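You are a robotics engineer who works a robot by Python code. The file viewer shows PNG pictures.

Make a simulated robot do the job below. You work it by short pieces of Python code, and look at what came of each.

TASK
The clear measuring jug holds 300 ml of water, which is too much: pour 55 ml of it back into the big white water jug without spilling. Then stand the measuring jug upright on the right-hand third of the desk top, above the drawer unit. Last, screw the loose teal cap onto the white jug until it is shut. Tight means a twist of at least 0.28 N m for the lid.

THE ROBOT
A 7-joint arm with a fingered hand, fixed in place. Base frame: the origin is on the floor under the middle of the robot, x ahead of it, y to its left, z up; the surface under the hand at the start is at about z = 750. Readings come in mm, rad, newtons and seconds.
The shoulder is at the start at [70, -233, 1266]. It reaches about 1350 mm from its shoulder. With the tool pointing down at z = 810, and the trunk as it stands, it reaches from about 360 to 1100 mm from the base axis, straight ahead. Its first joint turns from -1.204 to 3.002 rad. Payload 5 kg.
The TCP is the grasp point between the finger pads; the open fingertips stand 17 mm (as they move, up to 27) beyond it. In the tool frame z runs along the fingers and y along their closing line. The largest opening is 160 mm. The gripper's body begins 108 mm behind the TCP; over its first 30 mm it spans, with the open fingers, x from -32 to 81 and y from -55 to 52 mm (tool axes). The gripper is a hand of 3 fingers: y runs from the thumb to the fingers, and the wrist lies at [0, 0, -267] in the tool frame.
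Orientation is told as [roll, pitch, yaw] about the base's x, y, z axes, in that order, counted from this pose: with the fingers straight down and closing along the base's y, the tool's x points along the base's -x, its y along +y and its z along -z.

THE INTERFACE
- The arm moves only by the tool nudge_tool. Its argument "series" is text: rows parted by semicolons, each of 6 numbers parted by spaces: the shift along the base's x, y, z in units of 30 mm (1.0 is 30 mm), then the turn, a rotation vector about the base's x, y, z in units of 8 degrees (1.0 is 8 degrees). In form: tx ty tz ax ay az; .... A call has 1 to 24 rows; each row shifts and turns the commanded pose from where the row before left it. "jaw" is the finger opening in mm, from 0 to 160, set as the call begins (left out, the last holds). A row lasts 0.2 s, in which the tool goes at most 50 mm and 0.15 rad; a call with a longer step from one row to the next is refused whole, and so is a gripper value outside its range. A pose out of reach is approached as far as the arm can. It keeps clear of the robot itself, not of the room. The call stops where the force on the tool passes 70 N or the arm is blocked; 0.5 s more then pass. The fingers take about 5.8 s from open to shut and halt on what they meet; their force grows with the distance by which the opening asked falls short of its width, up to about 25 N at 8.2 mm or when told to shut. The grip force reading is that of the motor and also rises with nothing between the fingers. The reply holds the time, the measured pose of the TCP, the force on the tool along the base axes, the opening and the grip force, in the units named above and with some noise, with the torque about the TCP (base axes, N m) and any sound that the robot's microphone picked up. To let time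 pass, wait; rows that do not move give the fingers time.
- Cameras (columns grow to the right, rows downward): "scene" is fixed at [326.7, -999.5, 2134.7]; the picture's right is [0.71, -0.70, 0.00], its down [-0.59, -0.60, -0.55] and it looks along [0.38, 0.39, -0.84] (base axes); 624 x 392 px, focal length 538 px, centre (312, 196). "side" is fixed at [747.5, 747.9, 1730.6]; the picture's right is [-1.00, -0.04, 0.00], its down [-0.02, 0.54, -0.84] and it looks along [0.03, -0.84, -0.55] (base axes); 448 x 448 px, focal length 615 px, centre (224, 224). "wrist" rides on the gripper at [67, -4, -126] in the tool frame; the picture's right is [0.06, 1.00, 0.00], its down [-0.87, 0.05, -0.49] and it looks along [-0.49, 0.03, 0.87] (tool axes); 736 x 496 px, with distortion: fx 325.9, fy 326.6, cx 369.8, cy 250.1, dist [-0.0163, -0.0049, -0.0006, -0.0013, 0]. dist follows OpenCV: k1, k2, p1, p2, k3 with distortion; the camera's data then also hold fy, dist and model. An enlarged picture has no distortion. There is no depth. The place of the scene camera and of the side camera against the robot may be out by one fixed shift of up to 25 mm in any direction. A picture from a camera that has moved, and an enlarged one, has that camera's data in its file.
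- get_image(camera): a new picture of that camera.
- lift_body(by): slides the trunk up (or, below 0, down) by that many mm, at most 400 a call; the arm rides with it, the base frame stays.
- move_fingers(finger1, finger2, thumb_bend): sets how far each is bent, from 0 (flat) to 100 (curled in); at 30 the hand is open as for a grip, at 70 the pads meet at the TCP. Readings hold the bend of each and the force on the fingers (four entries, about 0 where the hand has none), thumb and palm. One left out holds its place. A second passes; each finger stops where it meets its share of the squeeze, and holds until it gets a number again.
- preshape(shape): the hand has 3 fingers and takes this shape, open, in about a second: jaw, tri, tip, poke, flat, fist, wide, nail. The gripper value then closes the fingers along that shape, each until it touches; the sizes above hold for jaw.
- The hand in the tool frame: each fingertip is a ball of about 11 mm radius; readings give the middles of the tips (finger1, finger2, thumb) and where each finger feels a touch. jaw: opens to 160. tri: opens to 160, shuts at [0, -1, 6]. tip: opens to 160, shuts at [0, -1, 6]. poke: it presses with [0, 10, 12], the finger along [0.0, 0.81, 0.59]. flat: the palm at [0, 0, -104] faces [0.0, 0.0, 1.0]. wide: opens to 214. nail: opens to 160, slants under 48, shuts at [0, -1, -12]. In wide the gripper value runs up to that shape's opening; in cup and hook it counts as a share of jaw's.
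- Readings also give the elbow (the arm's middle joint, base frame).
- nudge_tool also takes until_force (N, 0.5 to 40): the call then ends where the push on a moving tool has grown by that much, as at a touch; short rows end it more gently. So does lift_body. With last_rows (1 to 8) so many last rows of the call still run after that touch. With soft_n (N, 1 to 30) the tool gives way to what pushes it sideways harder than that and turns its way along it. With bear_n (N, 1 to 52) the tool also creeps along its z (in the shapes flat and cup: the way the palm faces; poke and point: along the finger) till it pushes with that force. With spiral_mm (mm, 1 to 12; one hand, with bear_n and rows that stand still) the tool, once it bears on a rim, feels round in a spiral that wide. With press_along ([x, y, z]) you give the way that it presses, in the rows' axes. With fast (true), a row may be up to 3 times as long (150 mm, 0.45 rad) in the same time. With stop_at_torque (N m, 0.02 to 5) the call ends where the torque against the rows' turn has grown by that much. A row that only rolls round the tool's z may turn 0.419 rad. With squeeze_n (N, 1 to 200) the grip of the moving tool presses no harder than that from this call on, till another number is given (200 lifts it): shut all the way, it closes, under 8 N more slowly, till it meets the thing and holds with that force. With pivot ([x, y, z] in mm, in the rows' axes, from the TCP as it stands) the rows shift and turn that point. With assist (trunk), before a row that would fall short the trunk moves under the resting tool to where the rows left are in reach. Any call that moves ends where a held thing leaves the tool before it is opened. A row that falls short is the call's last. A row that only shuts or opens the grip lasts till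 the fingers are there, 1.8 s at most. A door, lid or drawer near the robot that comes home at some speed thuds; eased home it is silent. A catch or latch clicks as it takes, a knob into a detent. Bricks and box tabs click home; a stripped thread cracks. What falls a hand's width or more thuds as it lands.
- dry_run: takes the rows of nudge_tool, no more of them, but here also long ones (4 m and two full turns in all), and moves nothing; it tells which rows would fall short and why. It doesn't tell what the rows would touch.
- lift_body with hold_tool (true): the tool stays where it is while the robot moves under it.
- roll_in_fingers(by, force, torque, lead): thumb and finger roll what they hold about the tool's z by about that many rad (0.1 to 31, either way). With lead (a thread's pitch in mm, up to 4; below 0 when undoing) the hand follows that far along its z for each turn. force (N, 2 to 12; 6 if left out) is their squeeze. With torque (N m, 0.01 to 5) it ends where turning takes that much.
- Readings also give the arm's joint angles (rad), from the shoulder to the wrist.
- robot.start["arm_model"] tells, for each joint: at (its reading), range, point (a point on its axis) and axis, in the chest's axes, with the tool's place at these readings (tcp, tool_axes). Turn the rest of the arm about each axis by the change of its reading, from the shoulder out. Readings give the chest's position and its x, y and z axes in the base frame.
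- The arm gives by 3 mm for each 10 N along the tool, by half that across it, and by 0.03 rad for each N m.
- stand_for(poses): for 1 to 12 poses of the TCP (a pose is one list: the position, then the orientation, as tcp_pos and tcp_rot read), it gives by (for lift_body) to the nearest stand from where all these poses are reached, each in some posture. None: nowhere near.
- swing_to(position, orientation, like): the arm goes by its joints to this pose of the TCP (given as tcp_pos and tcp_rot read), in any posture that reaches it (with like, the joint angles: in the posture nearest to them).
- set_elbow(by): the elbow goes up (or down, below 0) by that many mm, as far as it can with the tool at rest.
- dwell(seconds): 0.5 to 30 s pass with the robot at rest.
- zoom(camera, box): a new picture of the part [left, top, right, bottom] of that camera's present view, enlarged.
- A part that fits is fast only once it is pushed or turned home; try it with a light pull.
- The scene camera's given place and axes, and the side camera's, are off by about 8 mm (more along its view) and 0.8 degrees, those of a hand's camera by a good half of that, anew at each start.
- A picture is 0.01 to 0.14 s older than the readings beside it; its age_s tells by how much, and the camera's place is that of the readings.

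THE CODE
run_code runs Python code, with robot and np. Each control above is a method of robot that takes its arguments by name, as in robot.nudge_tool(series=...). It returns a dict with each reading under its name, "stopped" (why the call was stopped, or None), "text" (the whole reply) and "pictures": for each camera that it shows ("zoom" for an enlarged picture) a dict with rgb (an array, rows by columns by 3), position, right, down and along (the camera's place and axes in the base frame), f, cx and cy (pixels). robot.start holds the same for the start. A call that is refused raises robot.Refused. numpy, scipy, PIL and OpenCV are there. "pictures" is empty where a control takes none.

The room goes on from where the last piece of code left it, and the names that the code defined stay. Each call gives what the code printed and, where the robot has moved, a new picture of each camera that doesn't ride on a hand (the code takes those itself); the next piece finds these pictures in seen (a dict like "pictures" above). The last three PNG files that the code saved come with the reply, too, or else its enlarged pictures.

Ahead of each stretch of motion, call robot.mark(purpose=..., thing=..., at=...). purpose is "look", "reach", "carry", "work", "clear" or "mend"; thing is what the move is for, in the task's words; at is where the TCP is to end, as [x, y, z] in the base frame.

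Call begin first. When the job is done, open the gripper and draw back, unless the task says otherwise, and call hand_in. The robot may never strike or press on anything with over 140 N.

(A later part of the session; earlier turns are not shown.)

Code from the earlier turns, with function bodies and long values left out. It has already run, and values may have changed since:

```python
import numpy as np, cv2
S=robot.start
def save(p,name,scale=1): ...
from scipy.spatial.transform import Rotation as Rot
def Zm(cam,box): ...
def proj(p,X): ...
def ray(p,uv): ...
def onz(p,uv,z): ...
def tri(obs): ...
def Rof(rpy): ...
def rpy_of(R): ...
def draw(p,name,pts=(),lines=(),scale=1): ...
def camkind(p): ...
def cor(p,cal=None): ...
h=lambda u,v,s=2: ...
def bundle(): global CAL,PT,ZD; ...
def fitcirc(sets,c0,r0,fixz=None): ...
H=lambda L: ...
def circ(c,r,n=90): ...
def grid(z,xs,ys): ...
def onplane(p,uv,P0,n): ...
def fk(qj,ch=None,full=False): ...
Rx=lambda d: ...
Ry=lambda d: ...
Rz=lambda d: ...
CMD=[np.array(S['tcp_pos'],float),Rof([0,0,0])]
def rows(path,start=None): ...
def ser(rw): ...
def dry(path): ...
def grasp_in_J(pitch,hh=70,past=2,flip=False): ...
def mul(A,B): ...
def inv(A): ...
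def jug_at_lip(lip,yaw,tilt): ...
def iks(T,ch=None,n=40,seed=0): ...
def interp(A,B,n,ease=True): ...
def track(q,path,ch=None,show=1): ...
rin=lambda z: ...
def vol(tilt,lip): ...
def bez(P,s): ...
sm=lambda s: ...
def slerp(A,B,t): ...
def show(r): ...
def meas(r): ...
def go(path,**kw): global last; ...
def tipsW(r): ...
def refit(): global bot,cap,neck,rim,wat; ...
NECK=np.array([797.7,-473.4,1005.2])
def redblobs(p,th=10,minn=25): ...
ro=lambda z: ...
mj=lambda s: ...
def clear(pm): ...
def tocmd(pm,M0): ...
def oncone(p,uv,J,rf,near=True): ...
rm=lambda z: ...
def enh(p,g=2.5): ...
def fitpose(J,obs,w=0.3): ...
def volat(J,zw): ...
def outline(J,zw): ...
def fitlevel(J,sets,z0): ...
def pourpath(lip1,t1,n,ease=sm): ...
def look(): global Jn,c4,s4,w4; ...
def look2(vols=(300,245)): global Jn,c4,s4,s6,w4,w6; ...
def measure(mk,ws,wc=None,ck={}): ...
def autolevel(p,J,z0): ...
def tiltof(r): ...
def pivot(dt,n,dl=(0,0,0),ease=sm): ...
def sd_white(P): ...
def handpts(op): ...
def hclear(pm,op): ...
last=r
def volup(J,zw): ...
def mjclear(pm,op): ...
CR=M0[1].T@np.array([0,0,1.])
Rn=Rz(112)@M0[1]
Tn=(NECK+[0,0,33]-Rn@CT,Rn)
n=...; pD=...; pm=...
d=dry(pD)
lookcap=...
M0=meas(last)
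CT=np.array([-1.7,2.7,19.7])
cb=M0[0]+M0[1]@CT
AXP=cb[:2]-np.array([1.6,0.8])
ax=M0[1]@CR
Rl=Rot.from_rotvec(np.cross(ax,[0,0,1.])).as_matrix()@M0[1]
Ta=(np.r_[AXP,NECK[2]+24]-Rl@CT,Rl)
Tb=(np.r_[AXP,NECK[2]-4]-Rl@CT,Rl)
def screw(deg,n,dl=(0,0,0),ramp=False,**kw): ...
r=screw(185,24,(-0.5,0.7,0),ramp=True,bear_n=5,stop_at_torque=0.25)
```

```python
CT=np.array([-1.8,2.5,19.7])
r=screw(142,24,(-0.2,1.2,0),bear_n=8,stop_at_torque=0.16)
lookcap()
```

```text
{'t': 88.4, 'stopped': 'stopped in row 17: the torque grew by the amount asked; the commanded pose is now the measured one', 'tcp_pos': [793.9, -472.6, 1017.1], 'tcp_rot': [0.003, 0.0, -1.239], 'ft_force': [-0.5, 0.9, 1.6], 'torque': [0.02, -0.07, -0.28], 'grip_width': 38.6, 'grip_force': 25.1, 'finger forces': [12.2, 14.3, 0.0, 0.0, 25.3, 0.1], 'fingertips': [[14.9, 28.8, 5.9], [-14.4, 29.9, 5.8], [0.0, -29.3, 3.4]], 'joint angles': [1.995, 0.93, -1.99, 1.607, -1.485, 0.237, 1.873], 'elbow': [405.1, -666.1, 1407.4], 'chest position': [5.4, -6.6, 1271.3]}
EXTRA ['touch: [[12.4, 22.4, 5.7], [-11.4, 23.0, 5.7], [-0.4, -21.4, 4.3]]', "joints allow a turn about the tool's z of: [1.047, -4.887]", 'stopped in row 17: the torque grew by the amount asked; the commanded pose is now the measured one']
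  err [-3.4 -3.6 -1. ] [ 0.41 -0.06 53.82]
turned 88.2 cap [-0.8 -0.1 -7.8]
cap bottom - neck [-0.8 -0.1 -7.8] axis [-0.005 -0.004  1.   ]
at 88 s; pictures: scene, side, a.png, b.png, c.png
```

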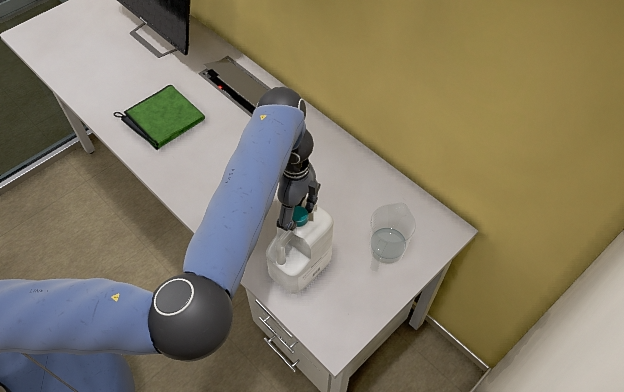

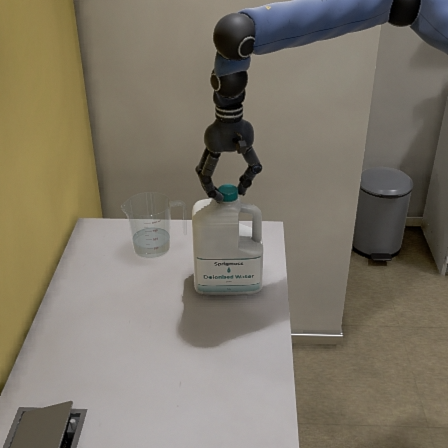

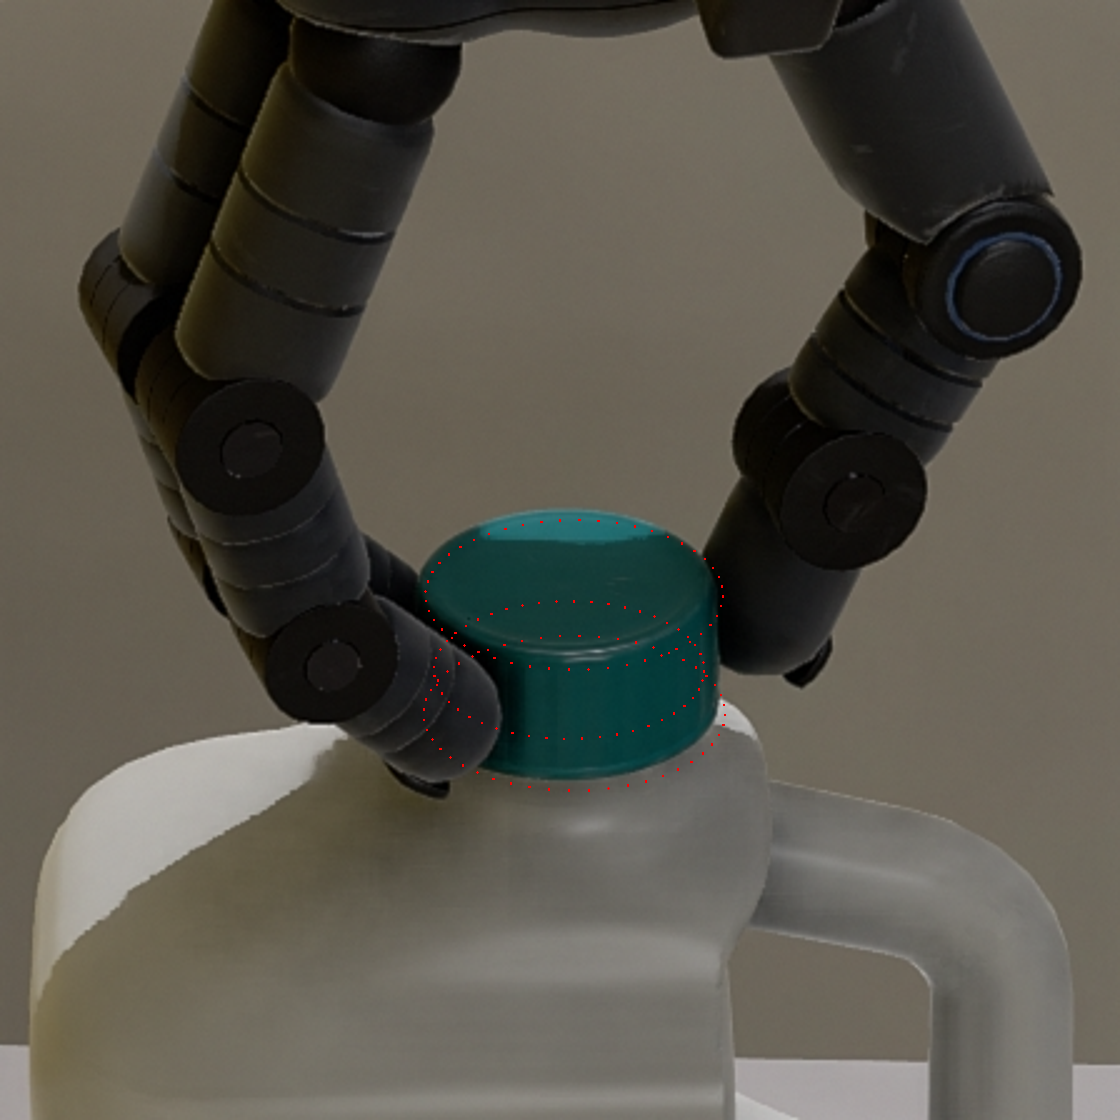

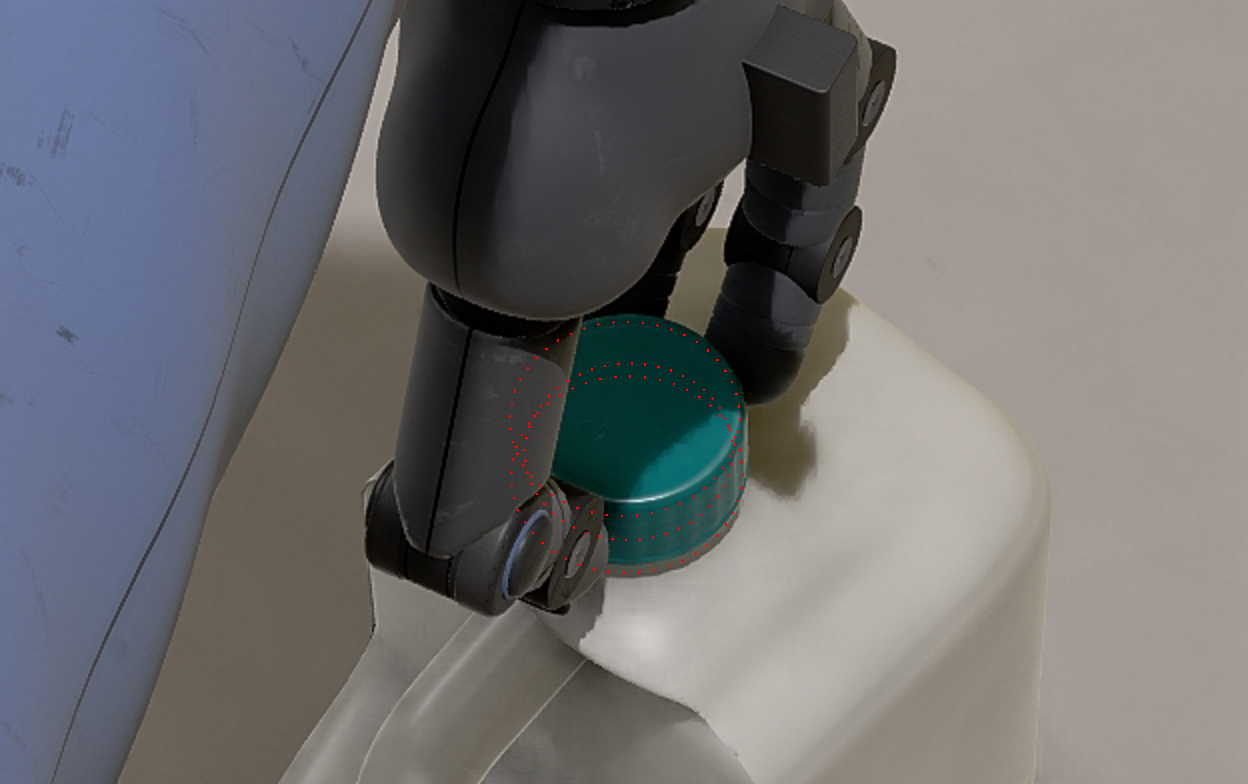

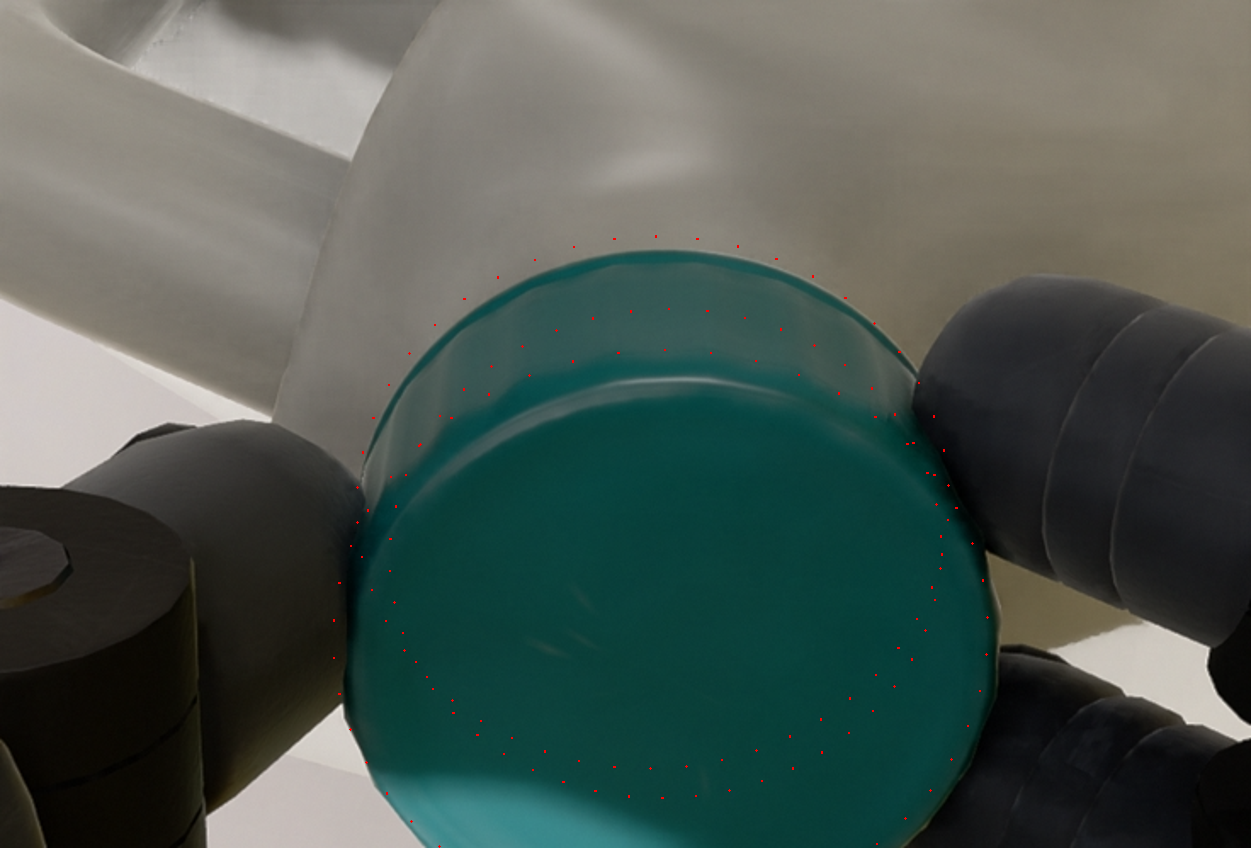

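```python
def turn_more(deg,n,**kw):
    p0,R0_=CMD; c0=p0+R0_@CT; pm=[]
    for i in range(1,n+1):
        R=Rz(-deg*i/n)@R0_; pm.append((c0-R@CT,R))
    global last
    r=robot.nudge_tool(series=ser(rows(pm)),**kw); CMD[0],CMD[1]=pm[-1]; last=r
    print(r['t'],r['stopped'],'yaw',round(np.degrees(r['tcp_rot'][2]),1),r['tcp_pos'],'F',r['ft_force'],'T',r['torque'],r['finger forces'],[l for l in r['text'].split('\n') if l.split(':')[0] not in S and not l.startswith(('touch','joints allow'))])
    return r
r=turn_more(4,4,bear_n=10)
tot=4
while r['torque'][2]<0.36 and tot<12 and not r['stopped']:
    st=3 if r['torque'][2]<0.15 else 1.5
    r=turn_more(st,3 if st>2 else 2,bear_n=10); tot+=st
lookcap()
```

```text
89.4 None yaw -73.9 [793.8, -472.3, 1016.6] F [-1.6, -1.3, 10.1] T [0.03, -0.08, 0.31] [13.2, 13.1, 0.0, 0.0, 26.1, 0.0] []
90.0 None yaw -75.6 [794.1, -472.9, 1017.5] F [-0.2, -1.4, 10.6] T [0.01, -0.08, 0.4] [13.7, 13.2, 0.1, 0.0, 26.1, 0.1] []
cap bottom - neck [-0.6 -0.6 -7.4] axis [-0.009 -0.002  1.   ]
at 90 s; pictures: scene, side, a.png, b.png, c.png
```

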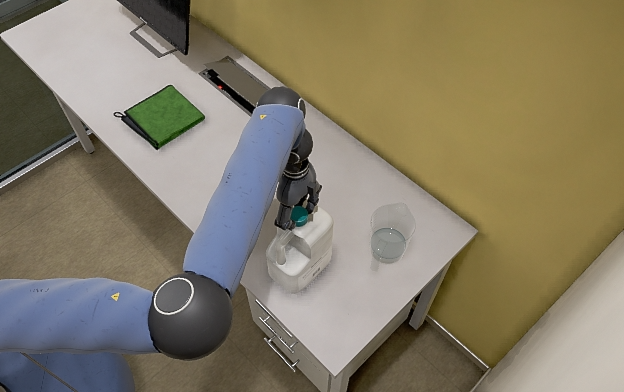

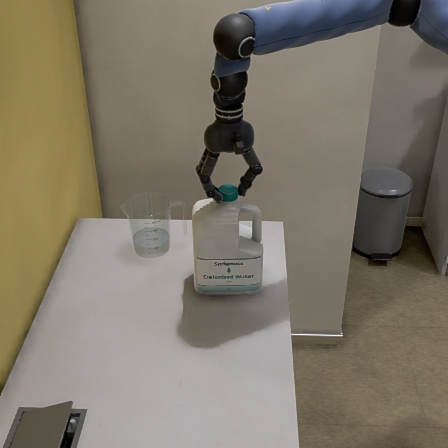

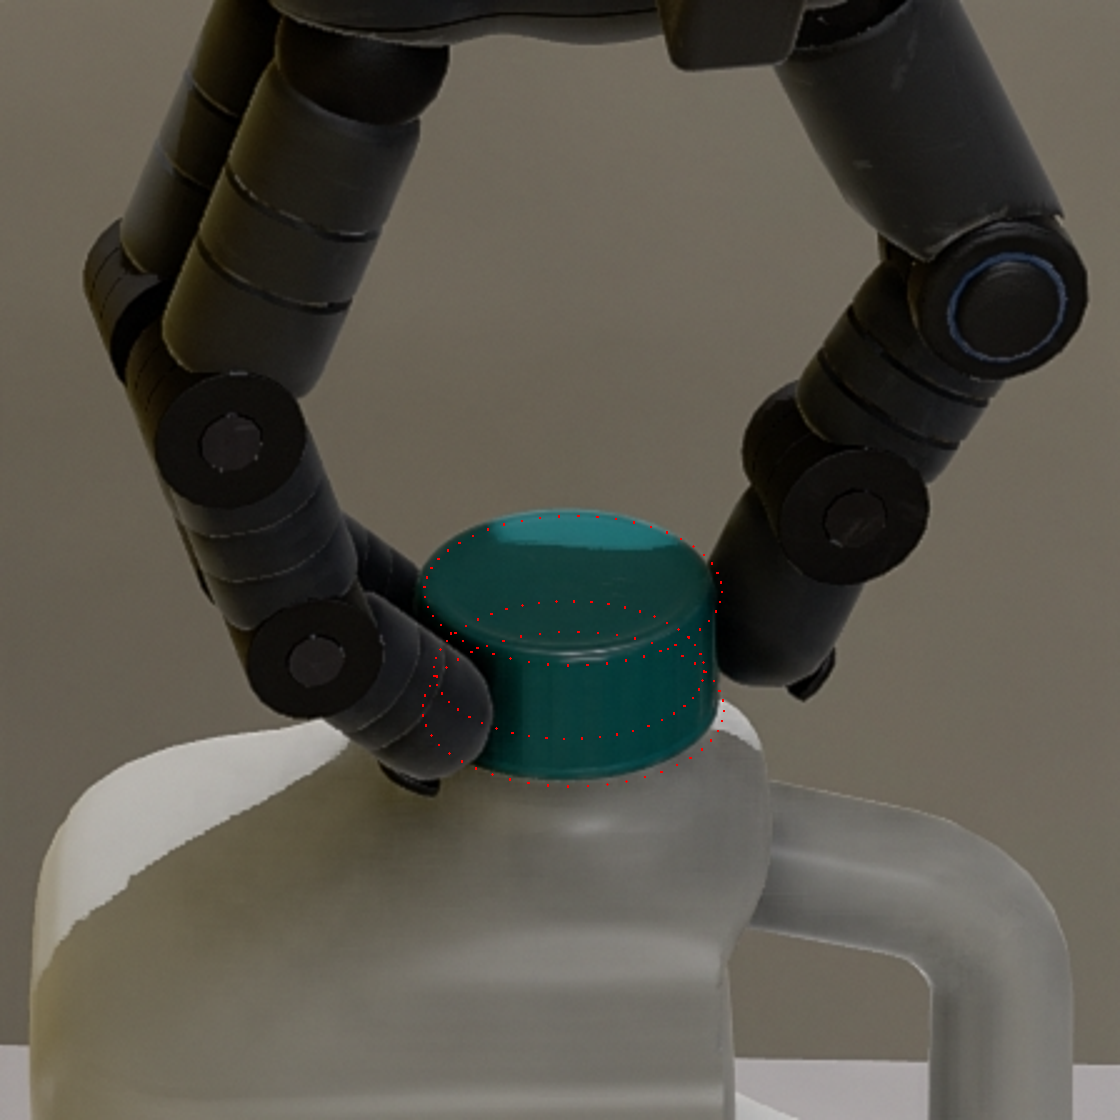

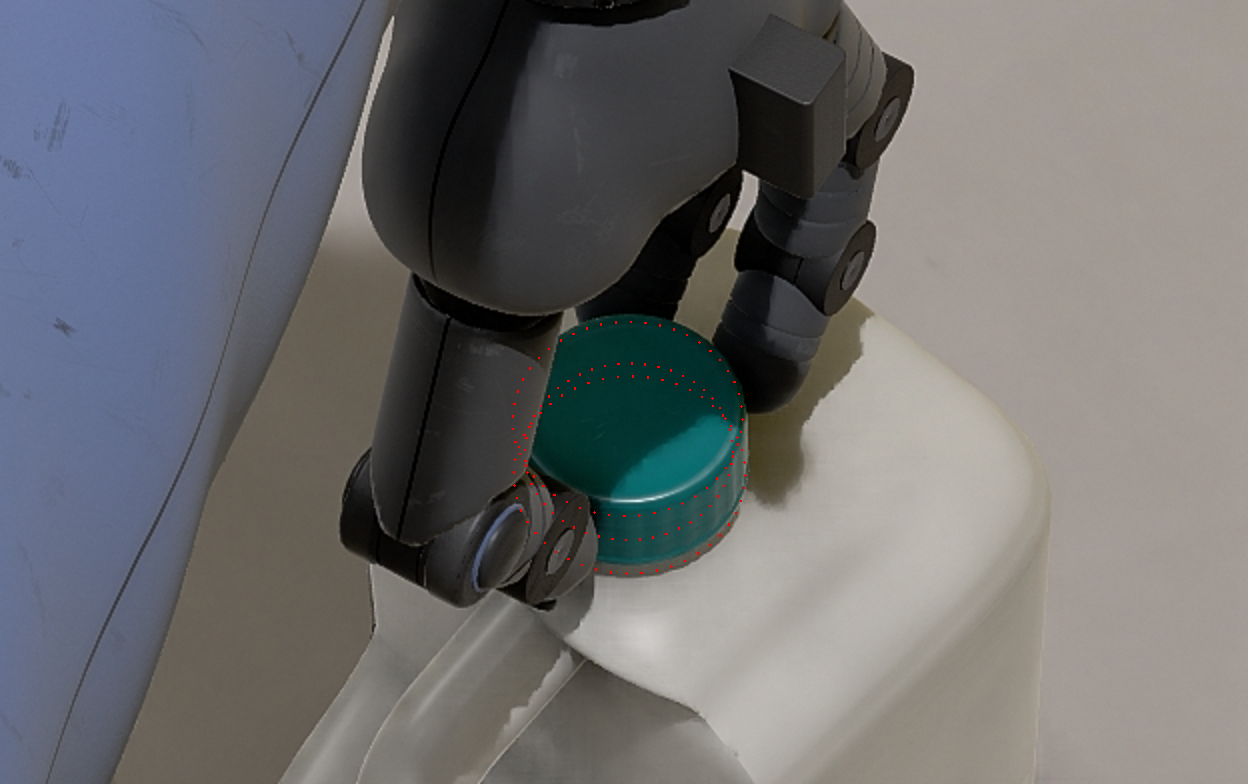

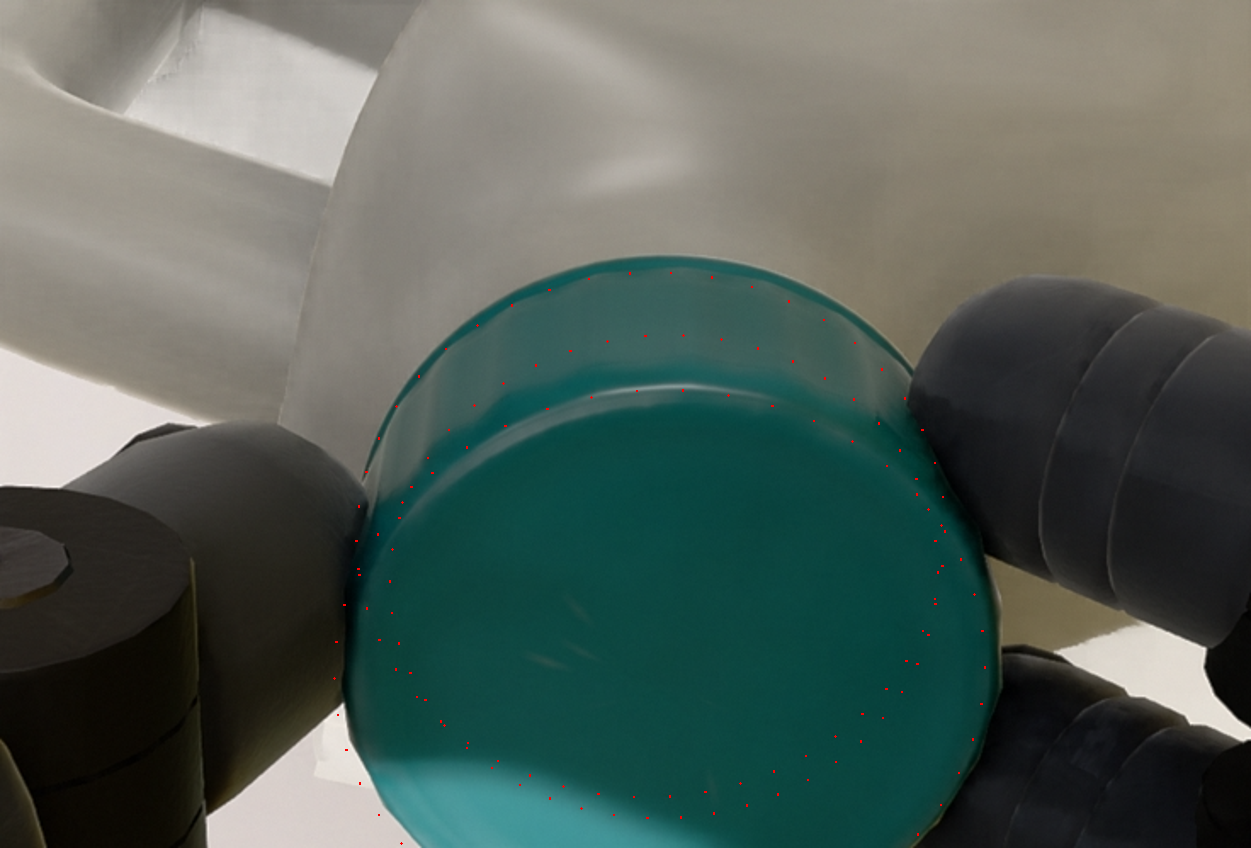

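```python
r=turn_more(1.5,2,bear_n=10)
r=robot.dwell(seconds=0.5); last=r; print(r['torque'],r['mean force'],r['tcp_rot'])
```

```text
90.7 None yaw -76.9 [794.2, -472.8, 1017.5] F [-1.6, -1.3, 10.8] T [0.02, -0.07, 0.4] [13.7, 12.9, 0.0, 0.1, 26.4, 0.0] []
[0.01, -0.05, 0.38] [-1.2, -1.24, 10.84] [0.005, -0.003, -1.344]
at 91 s; pictures: scene, side
```

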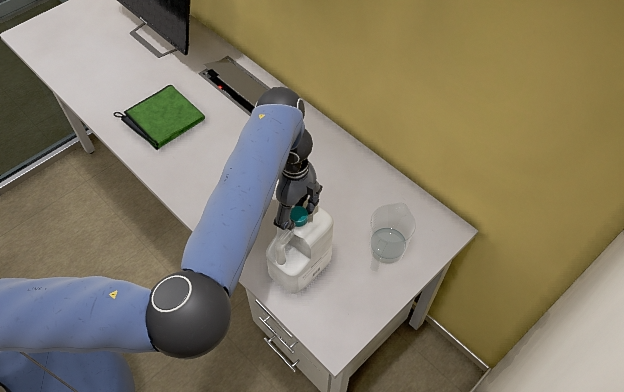

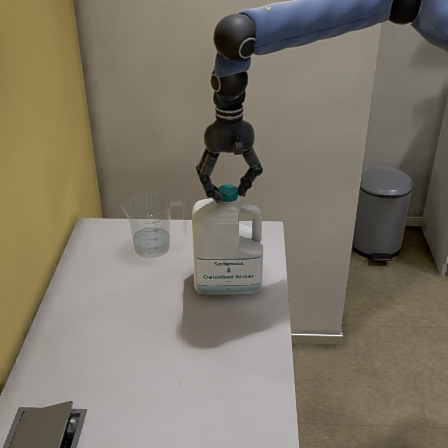

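```python
old=(sA,cA,wA); lookcap()
def shift(a,b,box):
    x0,y0,x1,y1=[int(v) for v in box]
    g=lambda p:cv2.cvtColor(p['rgb'],cv2.COLOR_RGB2GRAY)[y0:y1,x0:x1].astype(np.float32)
    W=np.eye(2,3,dtype=np.float32)
    try: cc,W=cv2.findTransformECC(g(a),g(b),W,cv2.MOTION_TRANSLATION)
    except Exception as e: return None
    return W[:,2].round(2),round(cc,3)
print('jug corner (scene, 2.5px/mm)',shift(old[1],cA,(480,190,540,300)),'handle (side)',shift(old[0],sA,(320,300,440,420)))
print('cap scratches in wrist',shift(old[2],wA,(300,340,365,400)))
```

```text
cap bottom - neck [-0.6 -0.6 -7.4] axis [-0.008 -0.001  1.   ]
jug corner (scene, 2.5px/mm) (array([-0.34,  0.59], dtype=float32), 0.936) handle (side) (array([0.11, 0.08], dtype=float32), 0.988)
cap scratches in wrist (array([-0.16,  1.21], dtype=float32), 0.714)
at 91 s; pictures: a.png, b.png, c.png
```

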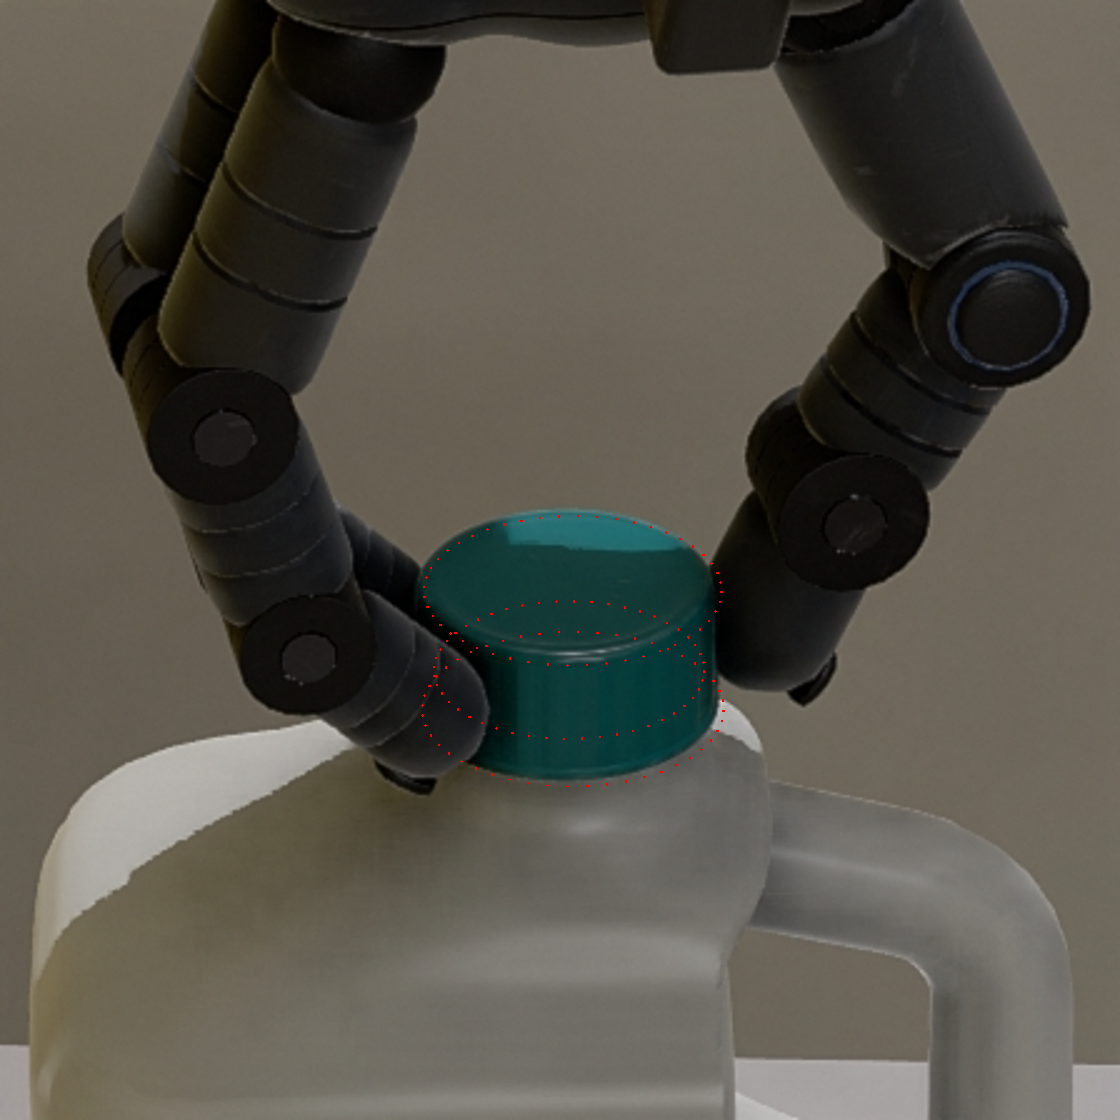

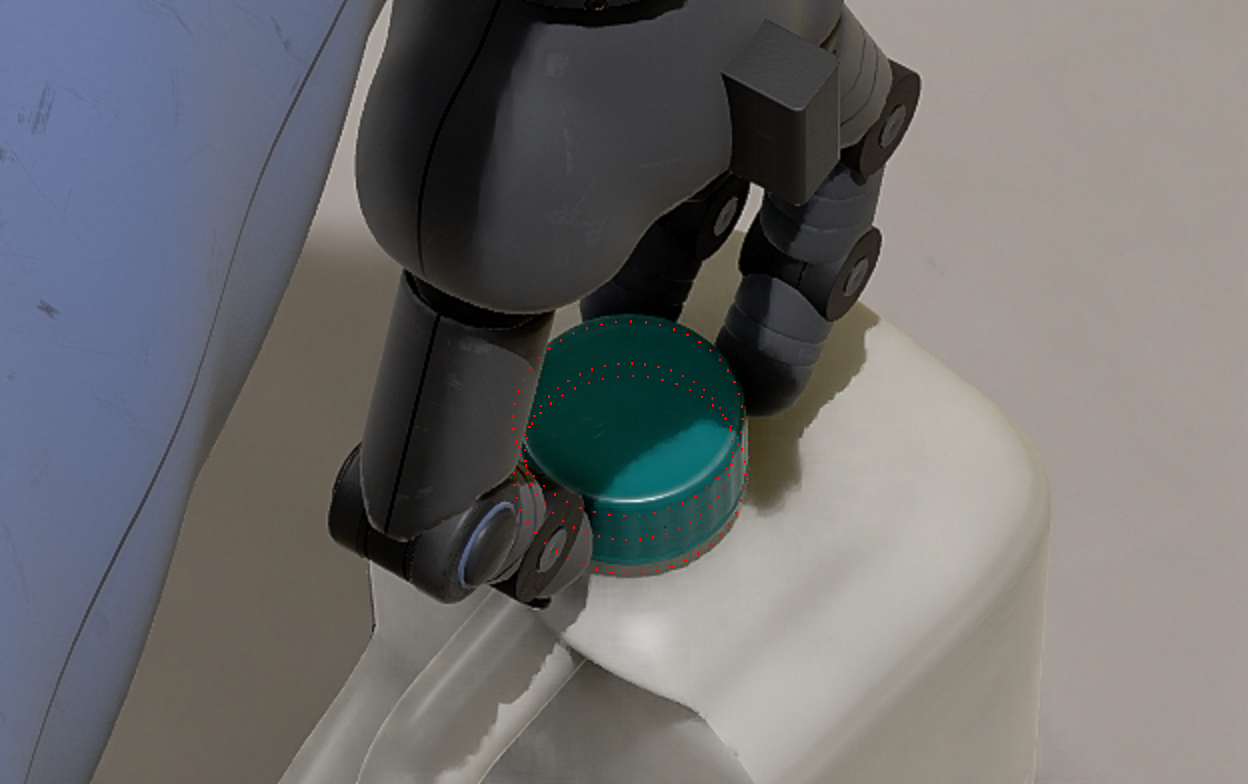

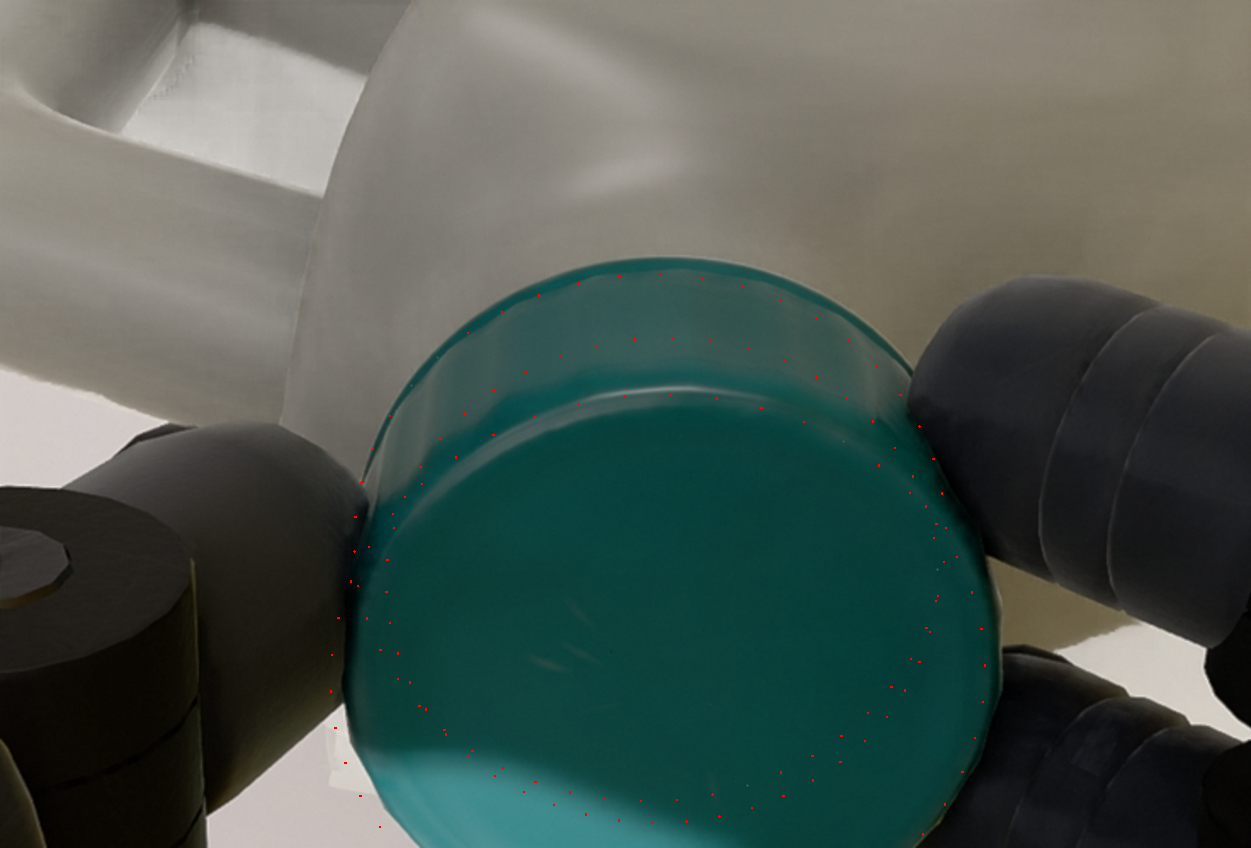

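```python
M0=meas(last); CMD[0],CMD[1]=M0
Te=M0[0]+[-70,15,125]
pe=[(bez([M0[0],M0[0]+[0,0,90],Te],sm(i/9)),M0[1]) for i in range(1,10)]
d=dry(pe)
robot.mark(purpose='clear',thing='teal cap on the white jug',at=Te.round().tolist())
r=go([M0],jaw=78)
if r['grip_width']>68 and 'every row' in d['text']:
    r=go(pe)
a=Zm('side',[110,160,280,330]); b=Zm('scene',[230,180,430,306]); c=robot.get_image(camera='wrist')['pictures']['wrist']
save(a,'a.png',2.5);save(b,'b.png',2);save(c,'c.png',1.7)
```

```text
every row is in reach
fingertips at the last pose, as now bent (base frame): [[748.0, -436.0, 1132.0], [757.0, -465.0, 1132.0], [696.0, -463.0, 1133.0]]
{'t': 93.4, 'tcp_pos': [794.4, -470.9, 1016.9], 'tcp_rot': [0.004, 0.001, -1.335], 'ft_force': [0.1, -0.9, 1.5], 'mean force': [0.23, -0.04, 0.13], 'torque': [0.02, -0.03, -0.03], 'grip_width': 76.7, 'grip_force': 0.0, 'finger forces': [0.0, 0.0, 0.0, 0.0, 0.1, 0.1], 'fingertips': [[14.7, 48.5, 6.3], [-14.7, 48.9, 5.9], [0.3, -49.6, 5.1]], 'joint angles': [2.009, 0.925, -2.014, 1.613, -1.473, 0.244, 1.977], 'elbow': [407.6, -660.0, 1411.1], 'chest position': [5.1, -7.2, 1270.1]}
EXTRA ["joints allow a turn about the tool's z of: [0.873, -5.061]"]
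  err [ 0.2  1.9 -0.6] [0.21 0.11 0.52]
{'t': 95.8, 'tcp_pos': [726.1, -456.9, 1137.8], 'tcp_rot': [0.003, 0.0, -1.352], 'ft_force': [-1.0, 0.9, -0.4], 'torque': [-0.01, 0.01, -0.02], 'grip_width': 76.7, 'grip_force': 0.0, 'finger forces': [0.1, 0.0, 0.0, 0.0, 0.0, 0.1], 'fingertips': [[14.7, 48.5, 6.3], [-14.7, 48.9, 5.9], [0.3, -49.6, 5.1]], 'joint angles': [2.41, 0.895, -2.323, 1.787, -1.422, 0.456, 2.087], 'elbow': [335.7, -653.0, 1535.3], 'chest position': [5.1, -6.9, 1271.9]}
EXTRA ["joints allow a turn about the tool's z of: [0.873, -5.061]"]
  err [ 1.9  0.9 -4.7] [ 0.14  0.15 -0.46]
at 96 s; pictures: scene, side, a.png, b.png, c.png
```

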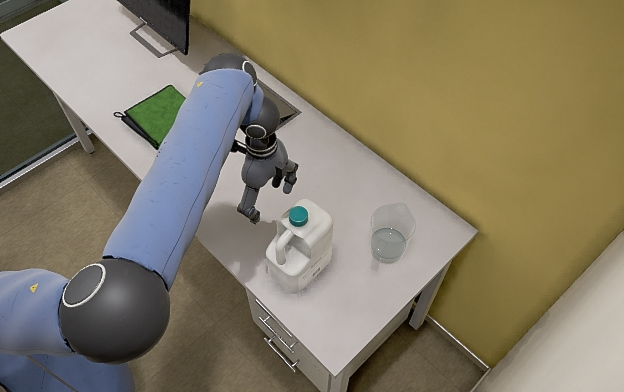

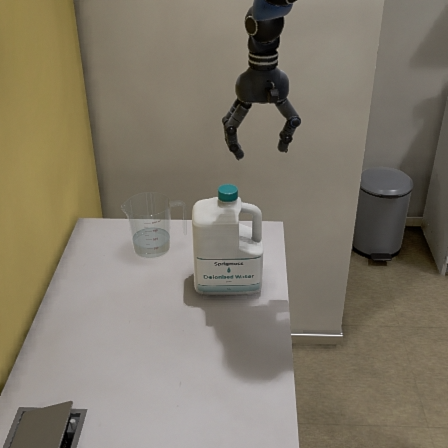

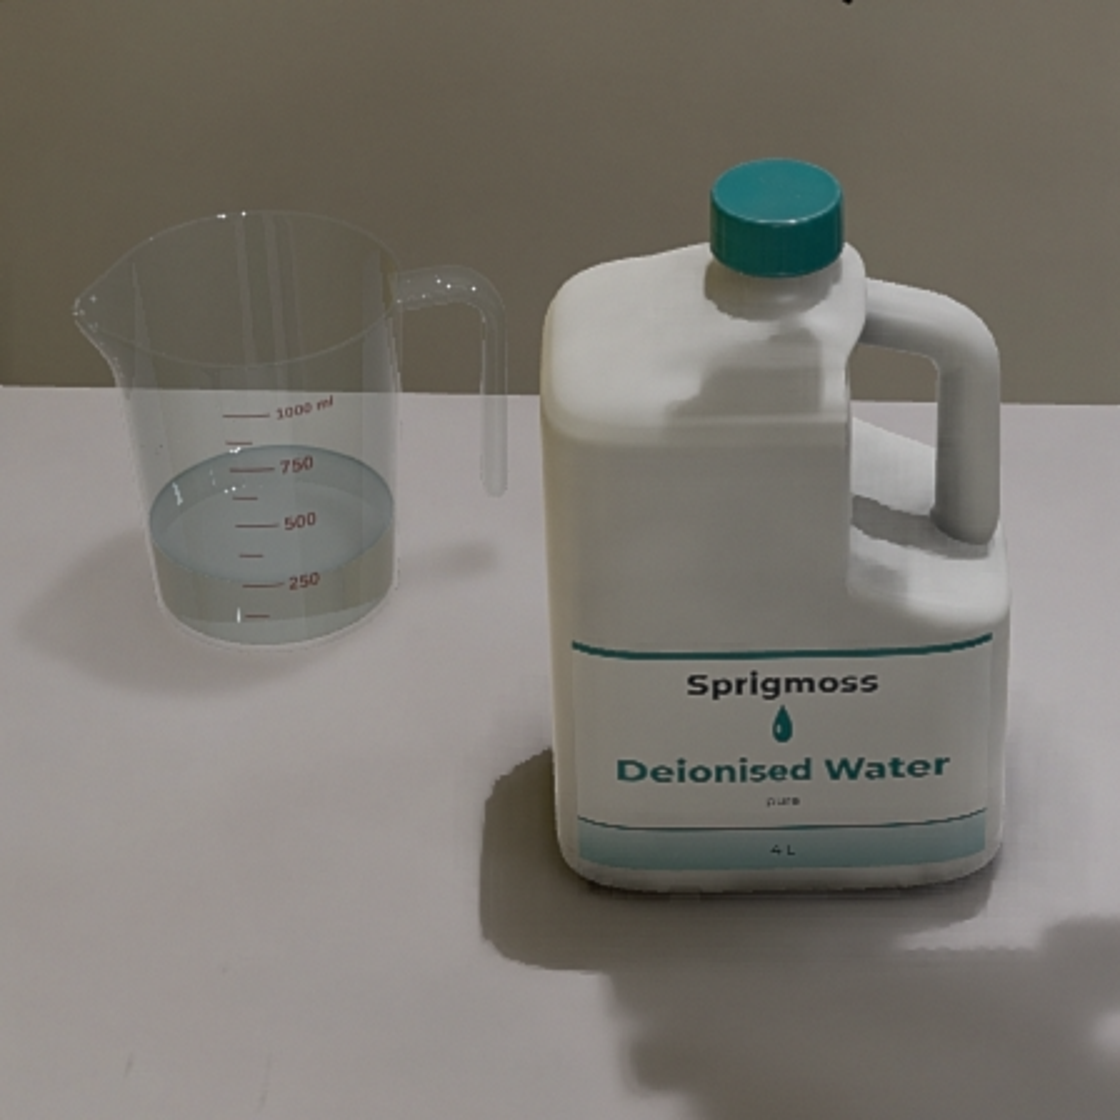

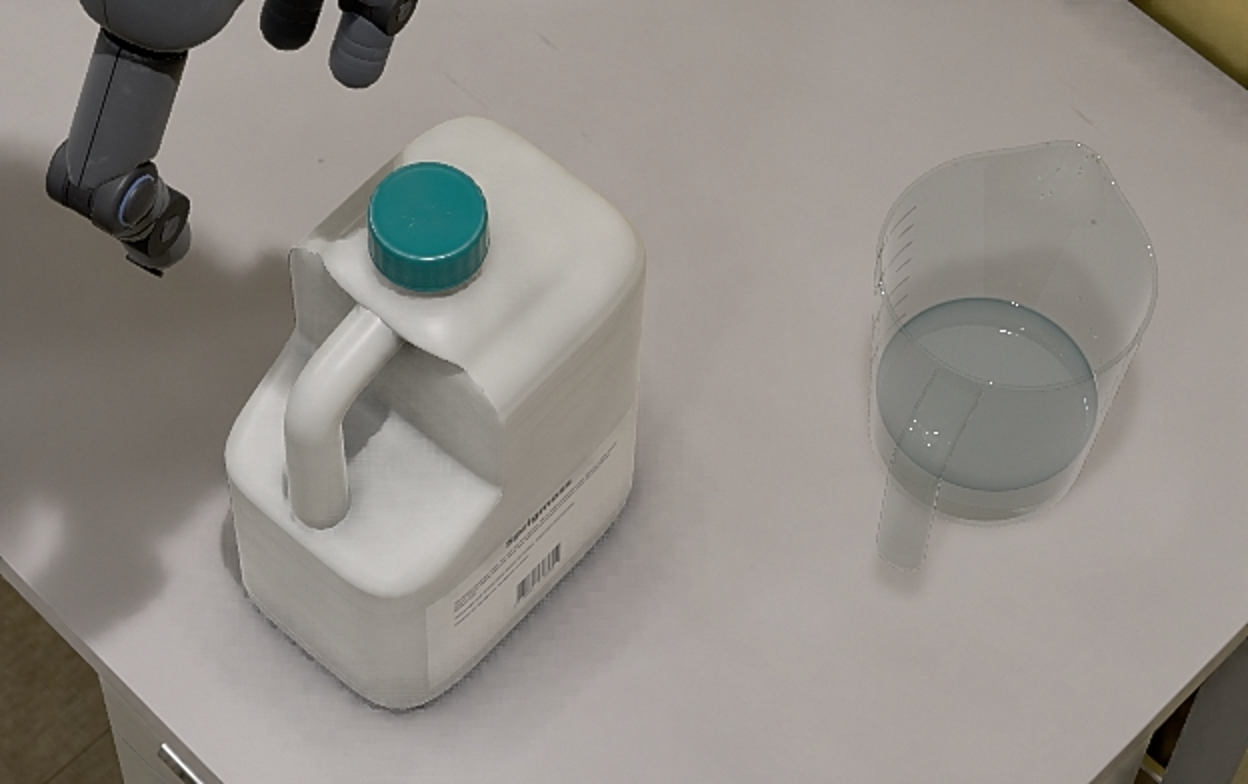

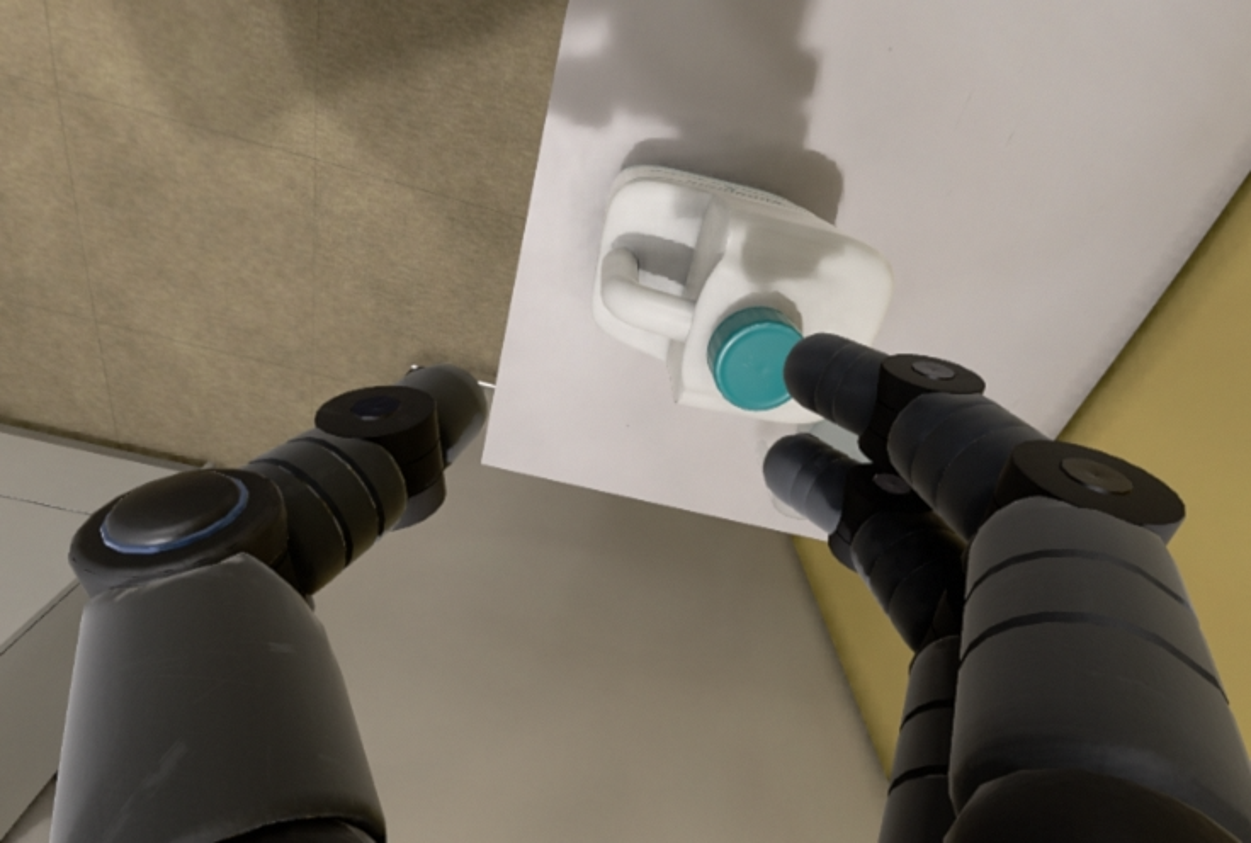

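Request:
hand_in()

```text
Handed in.
```

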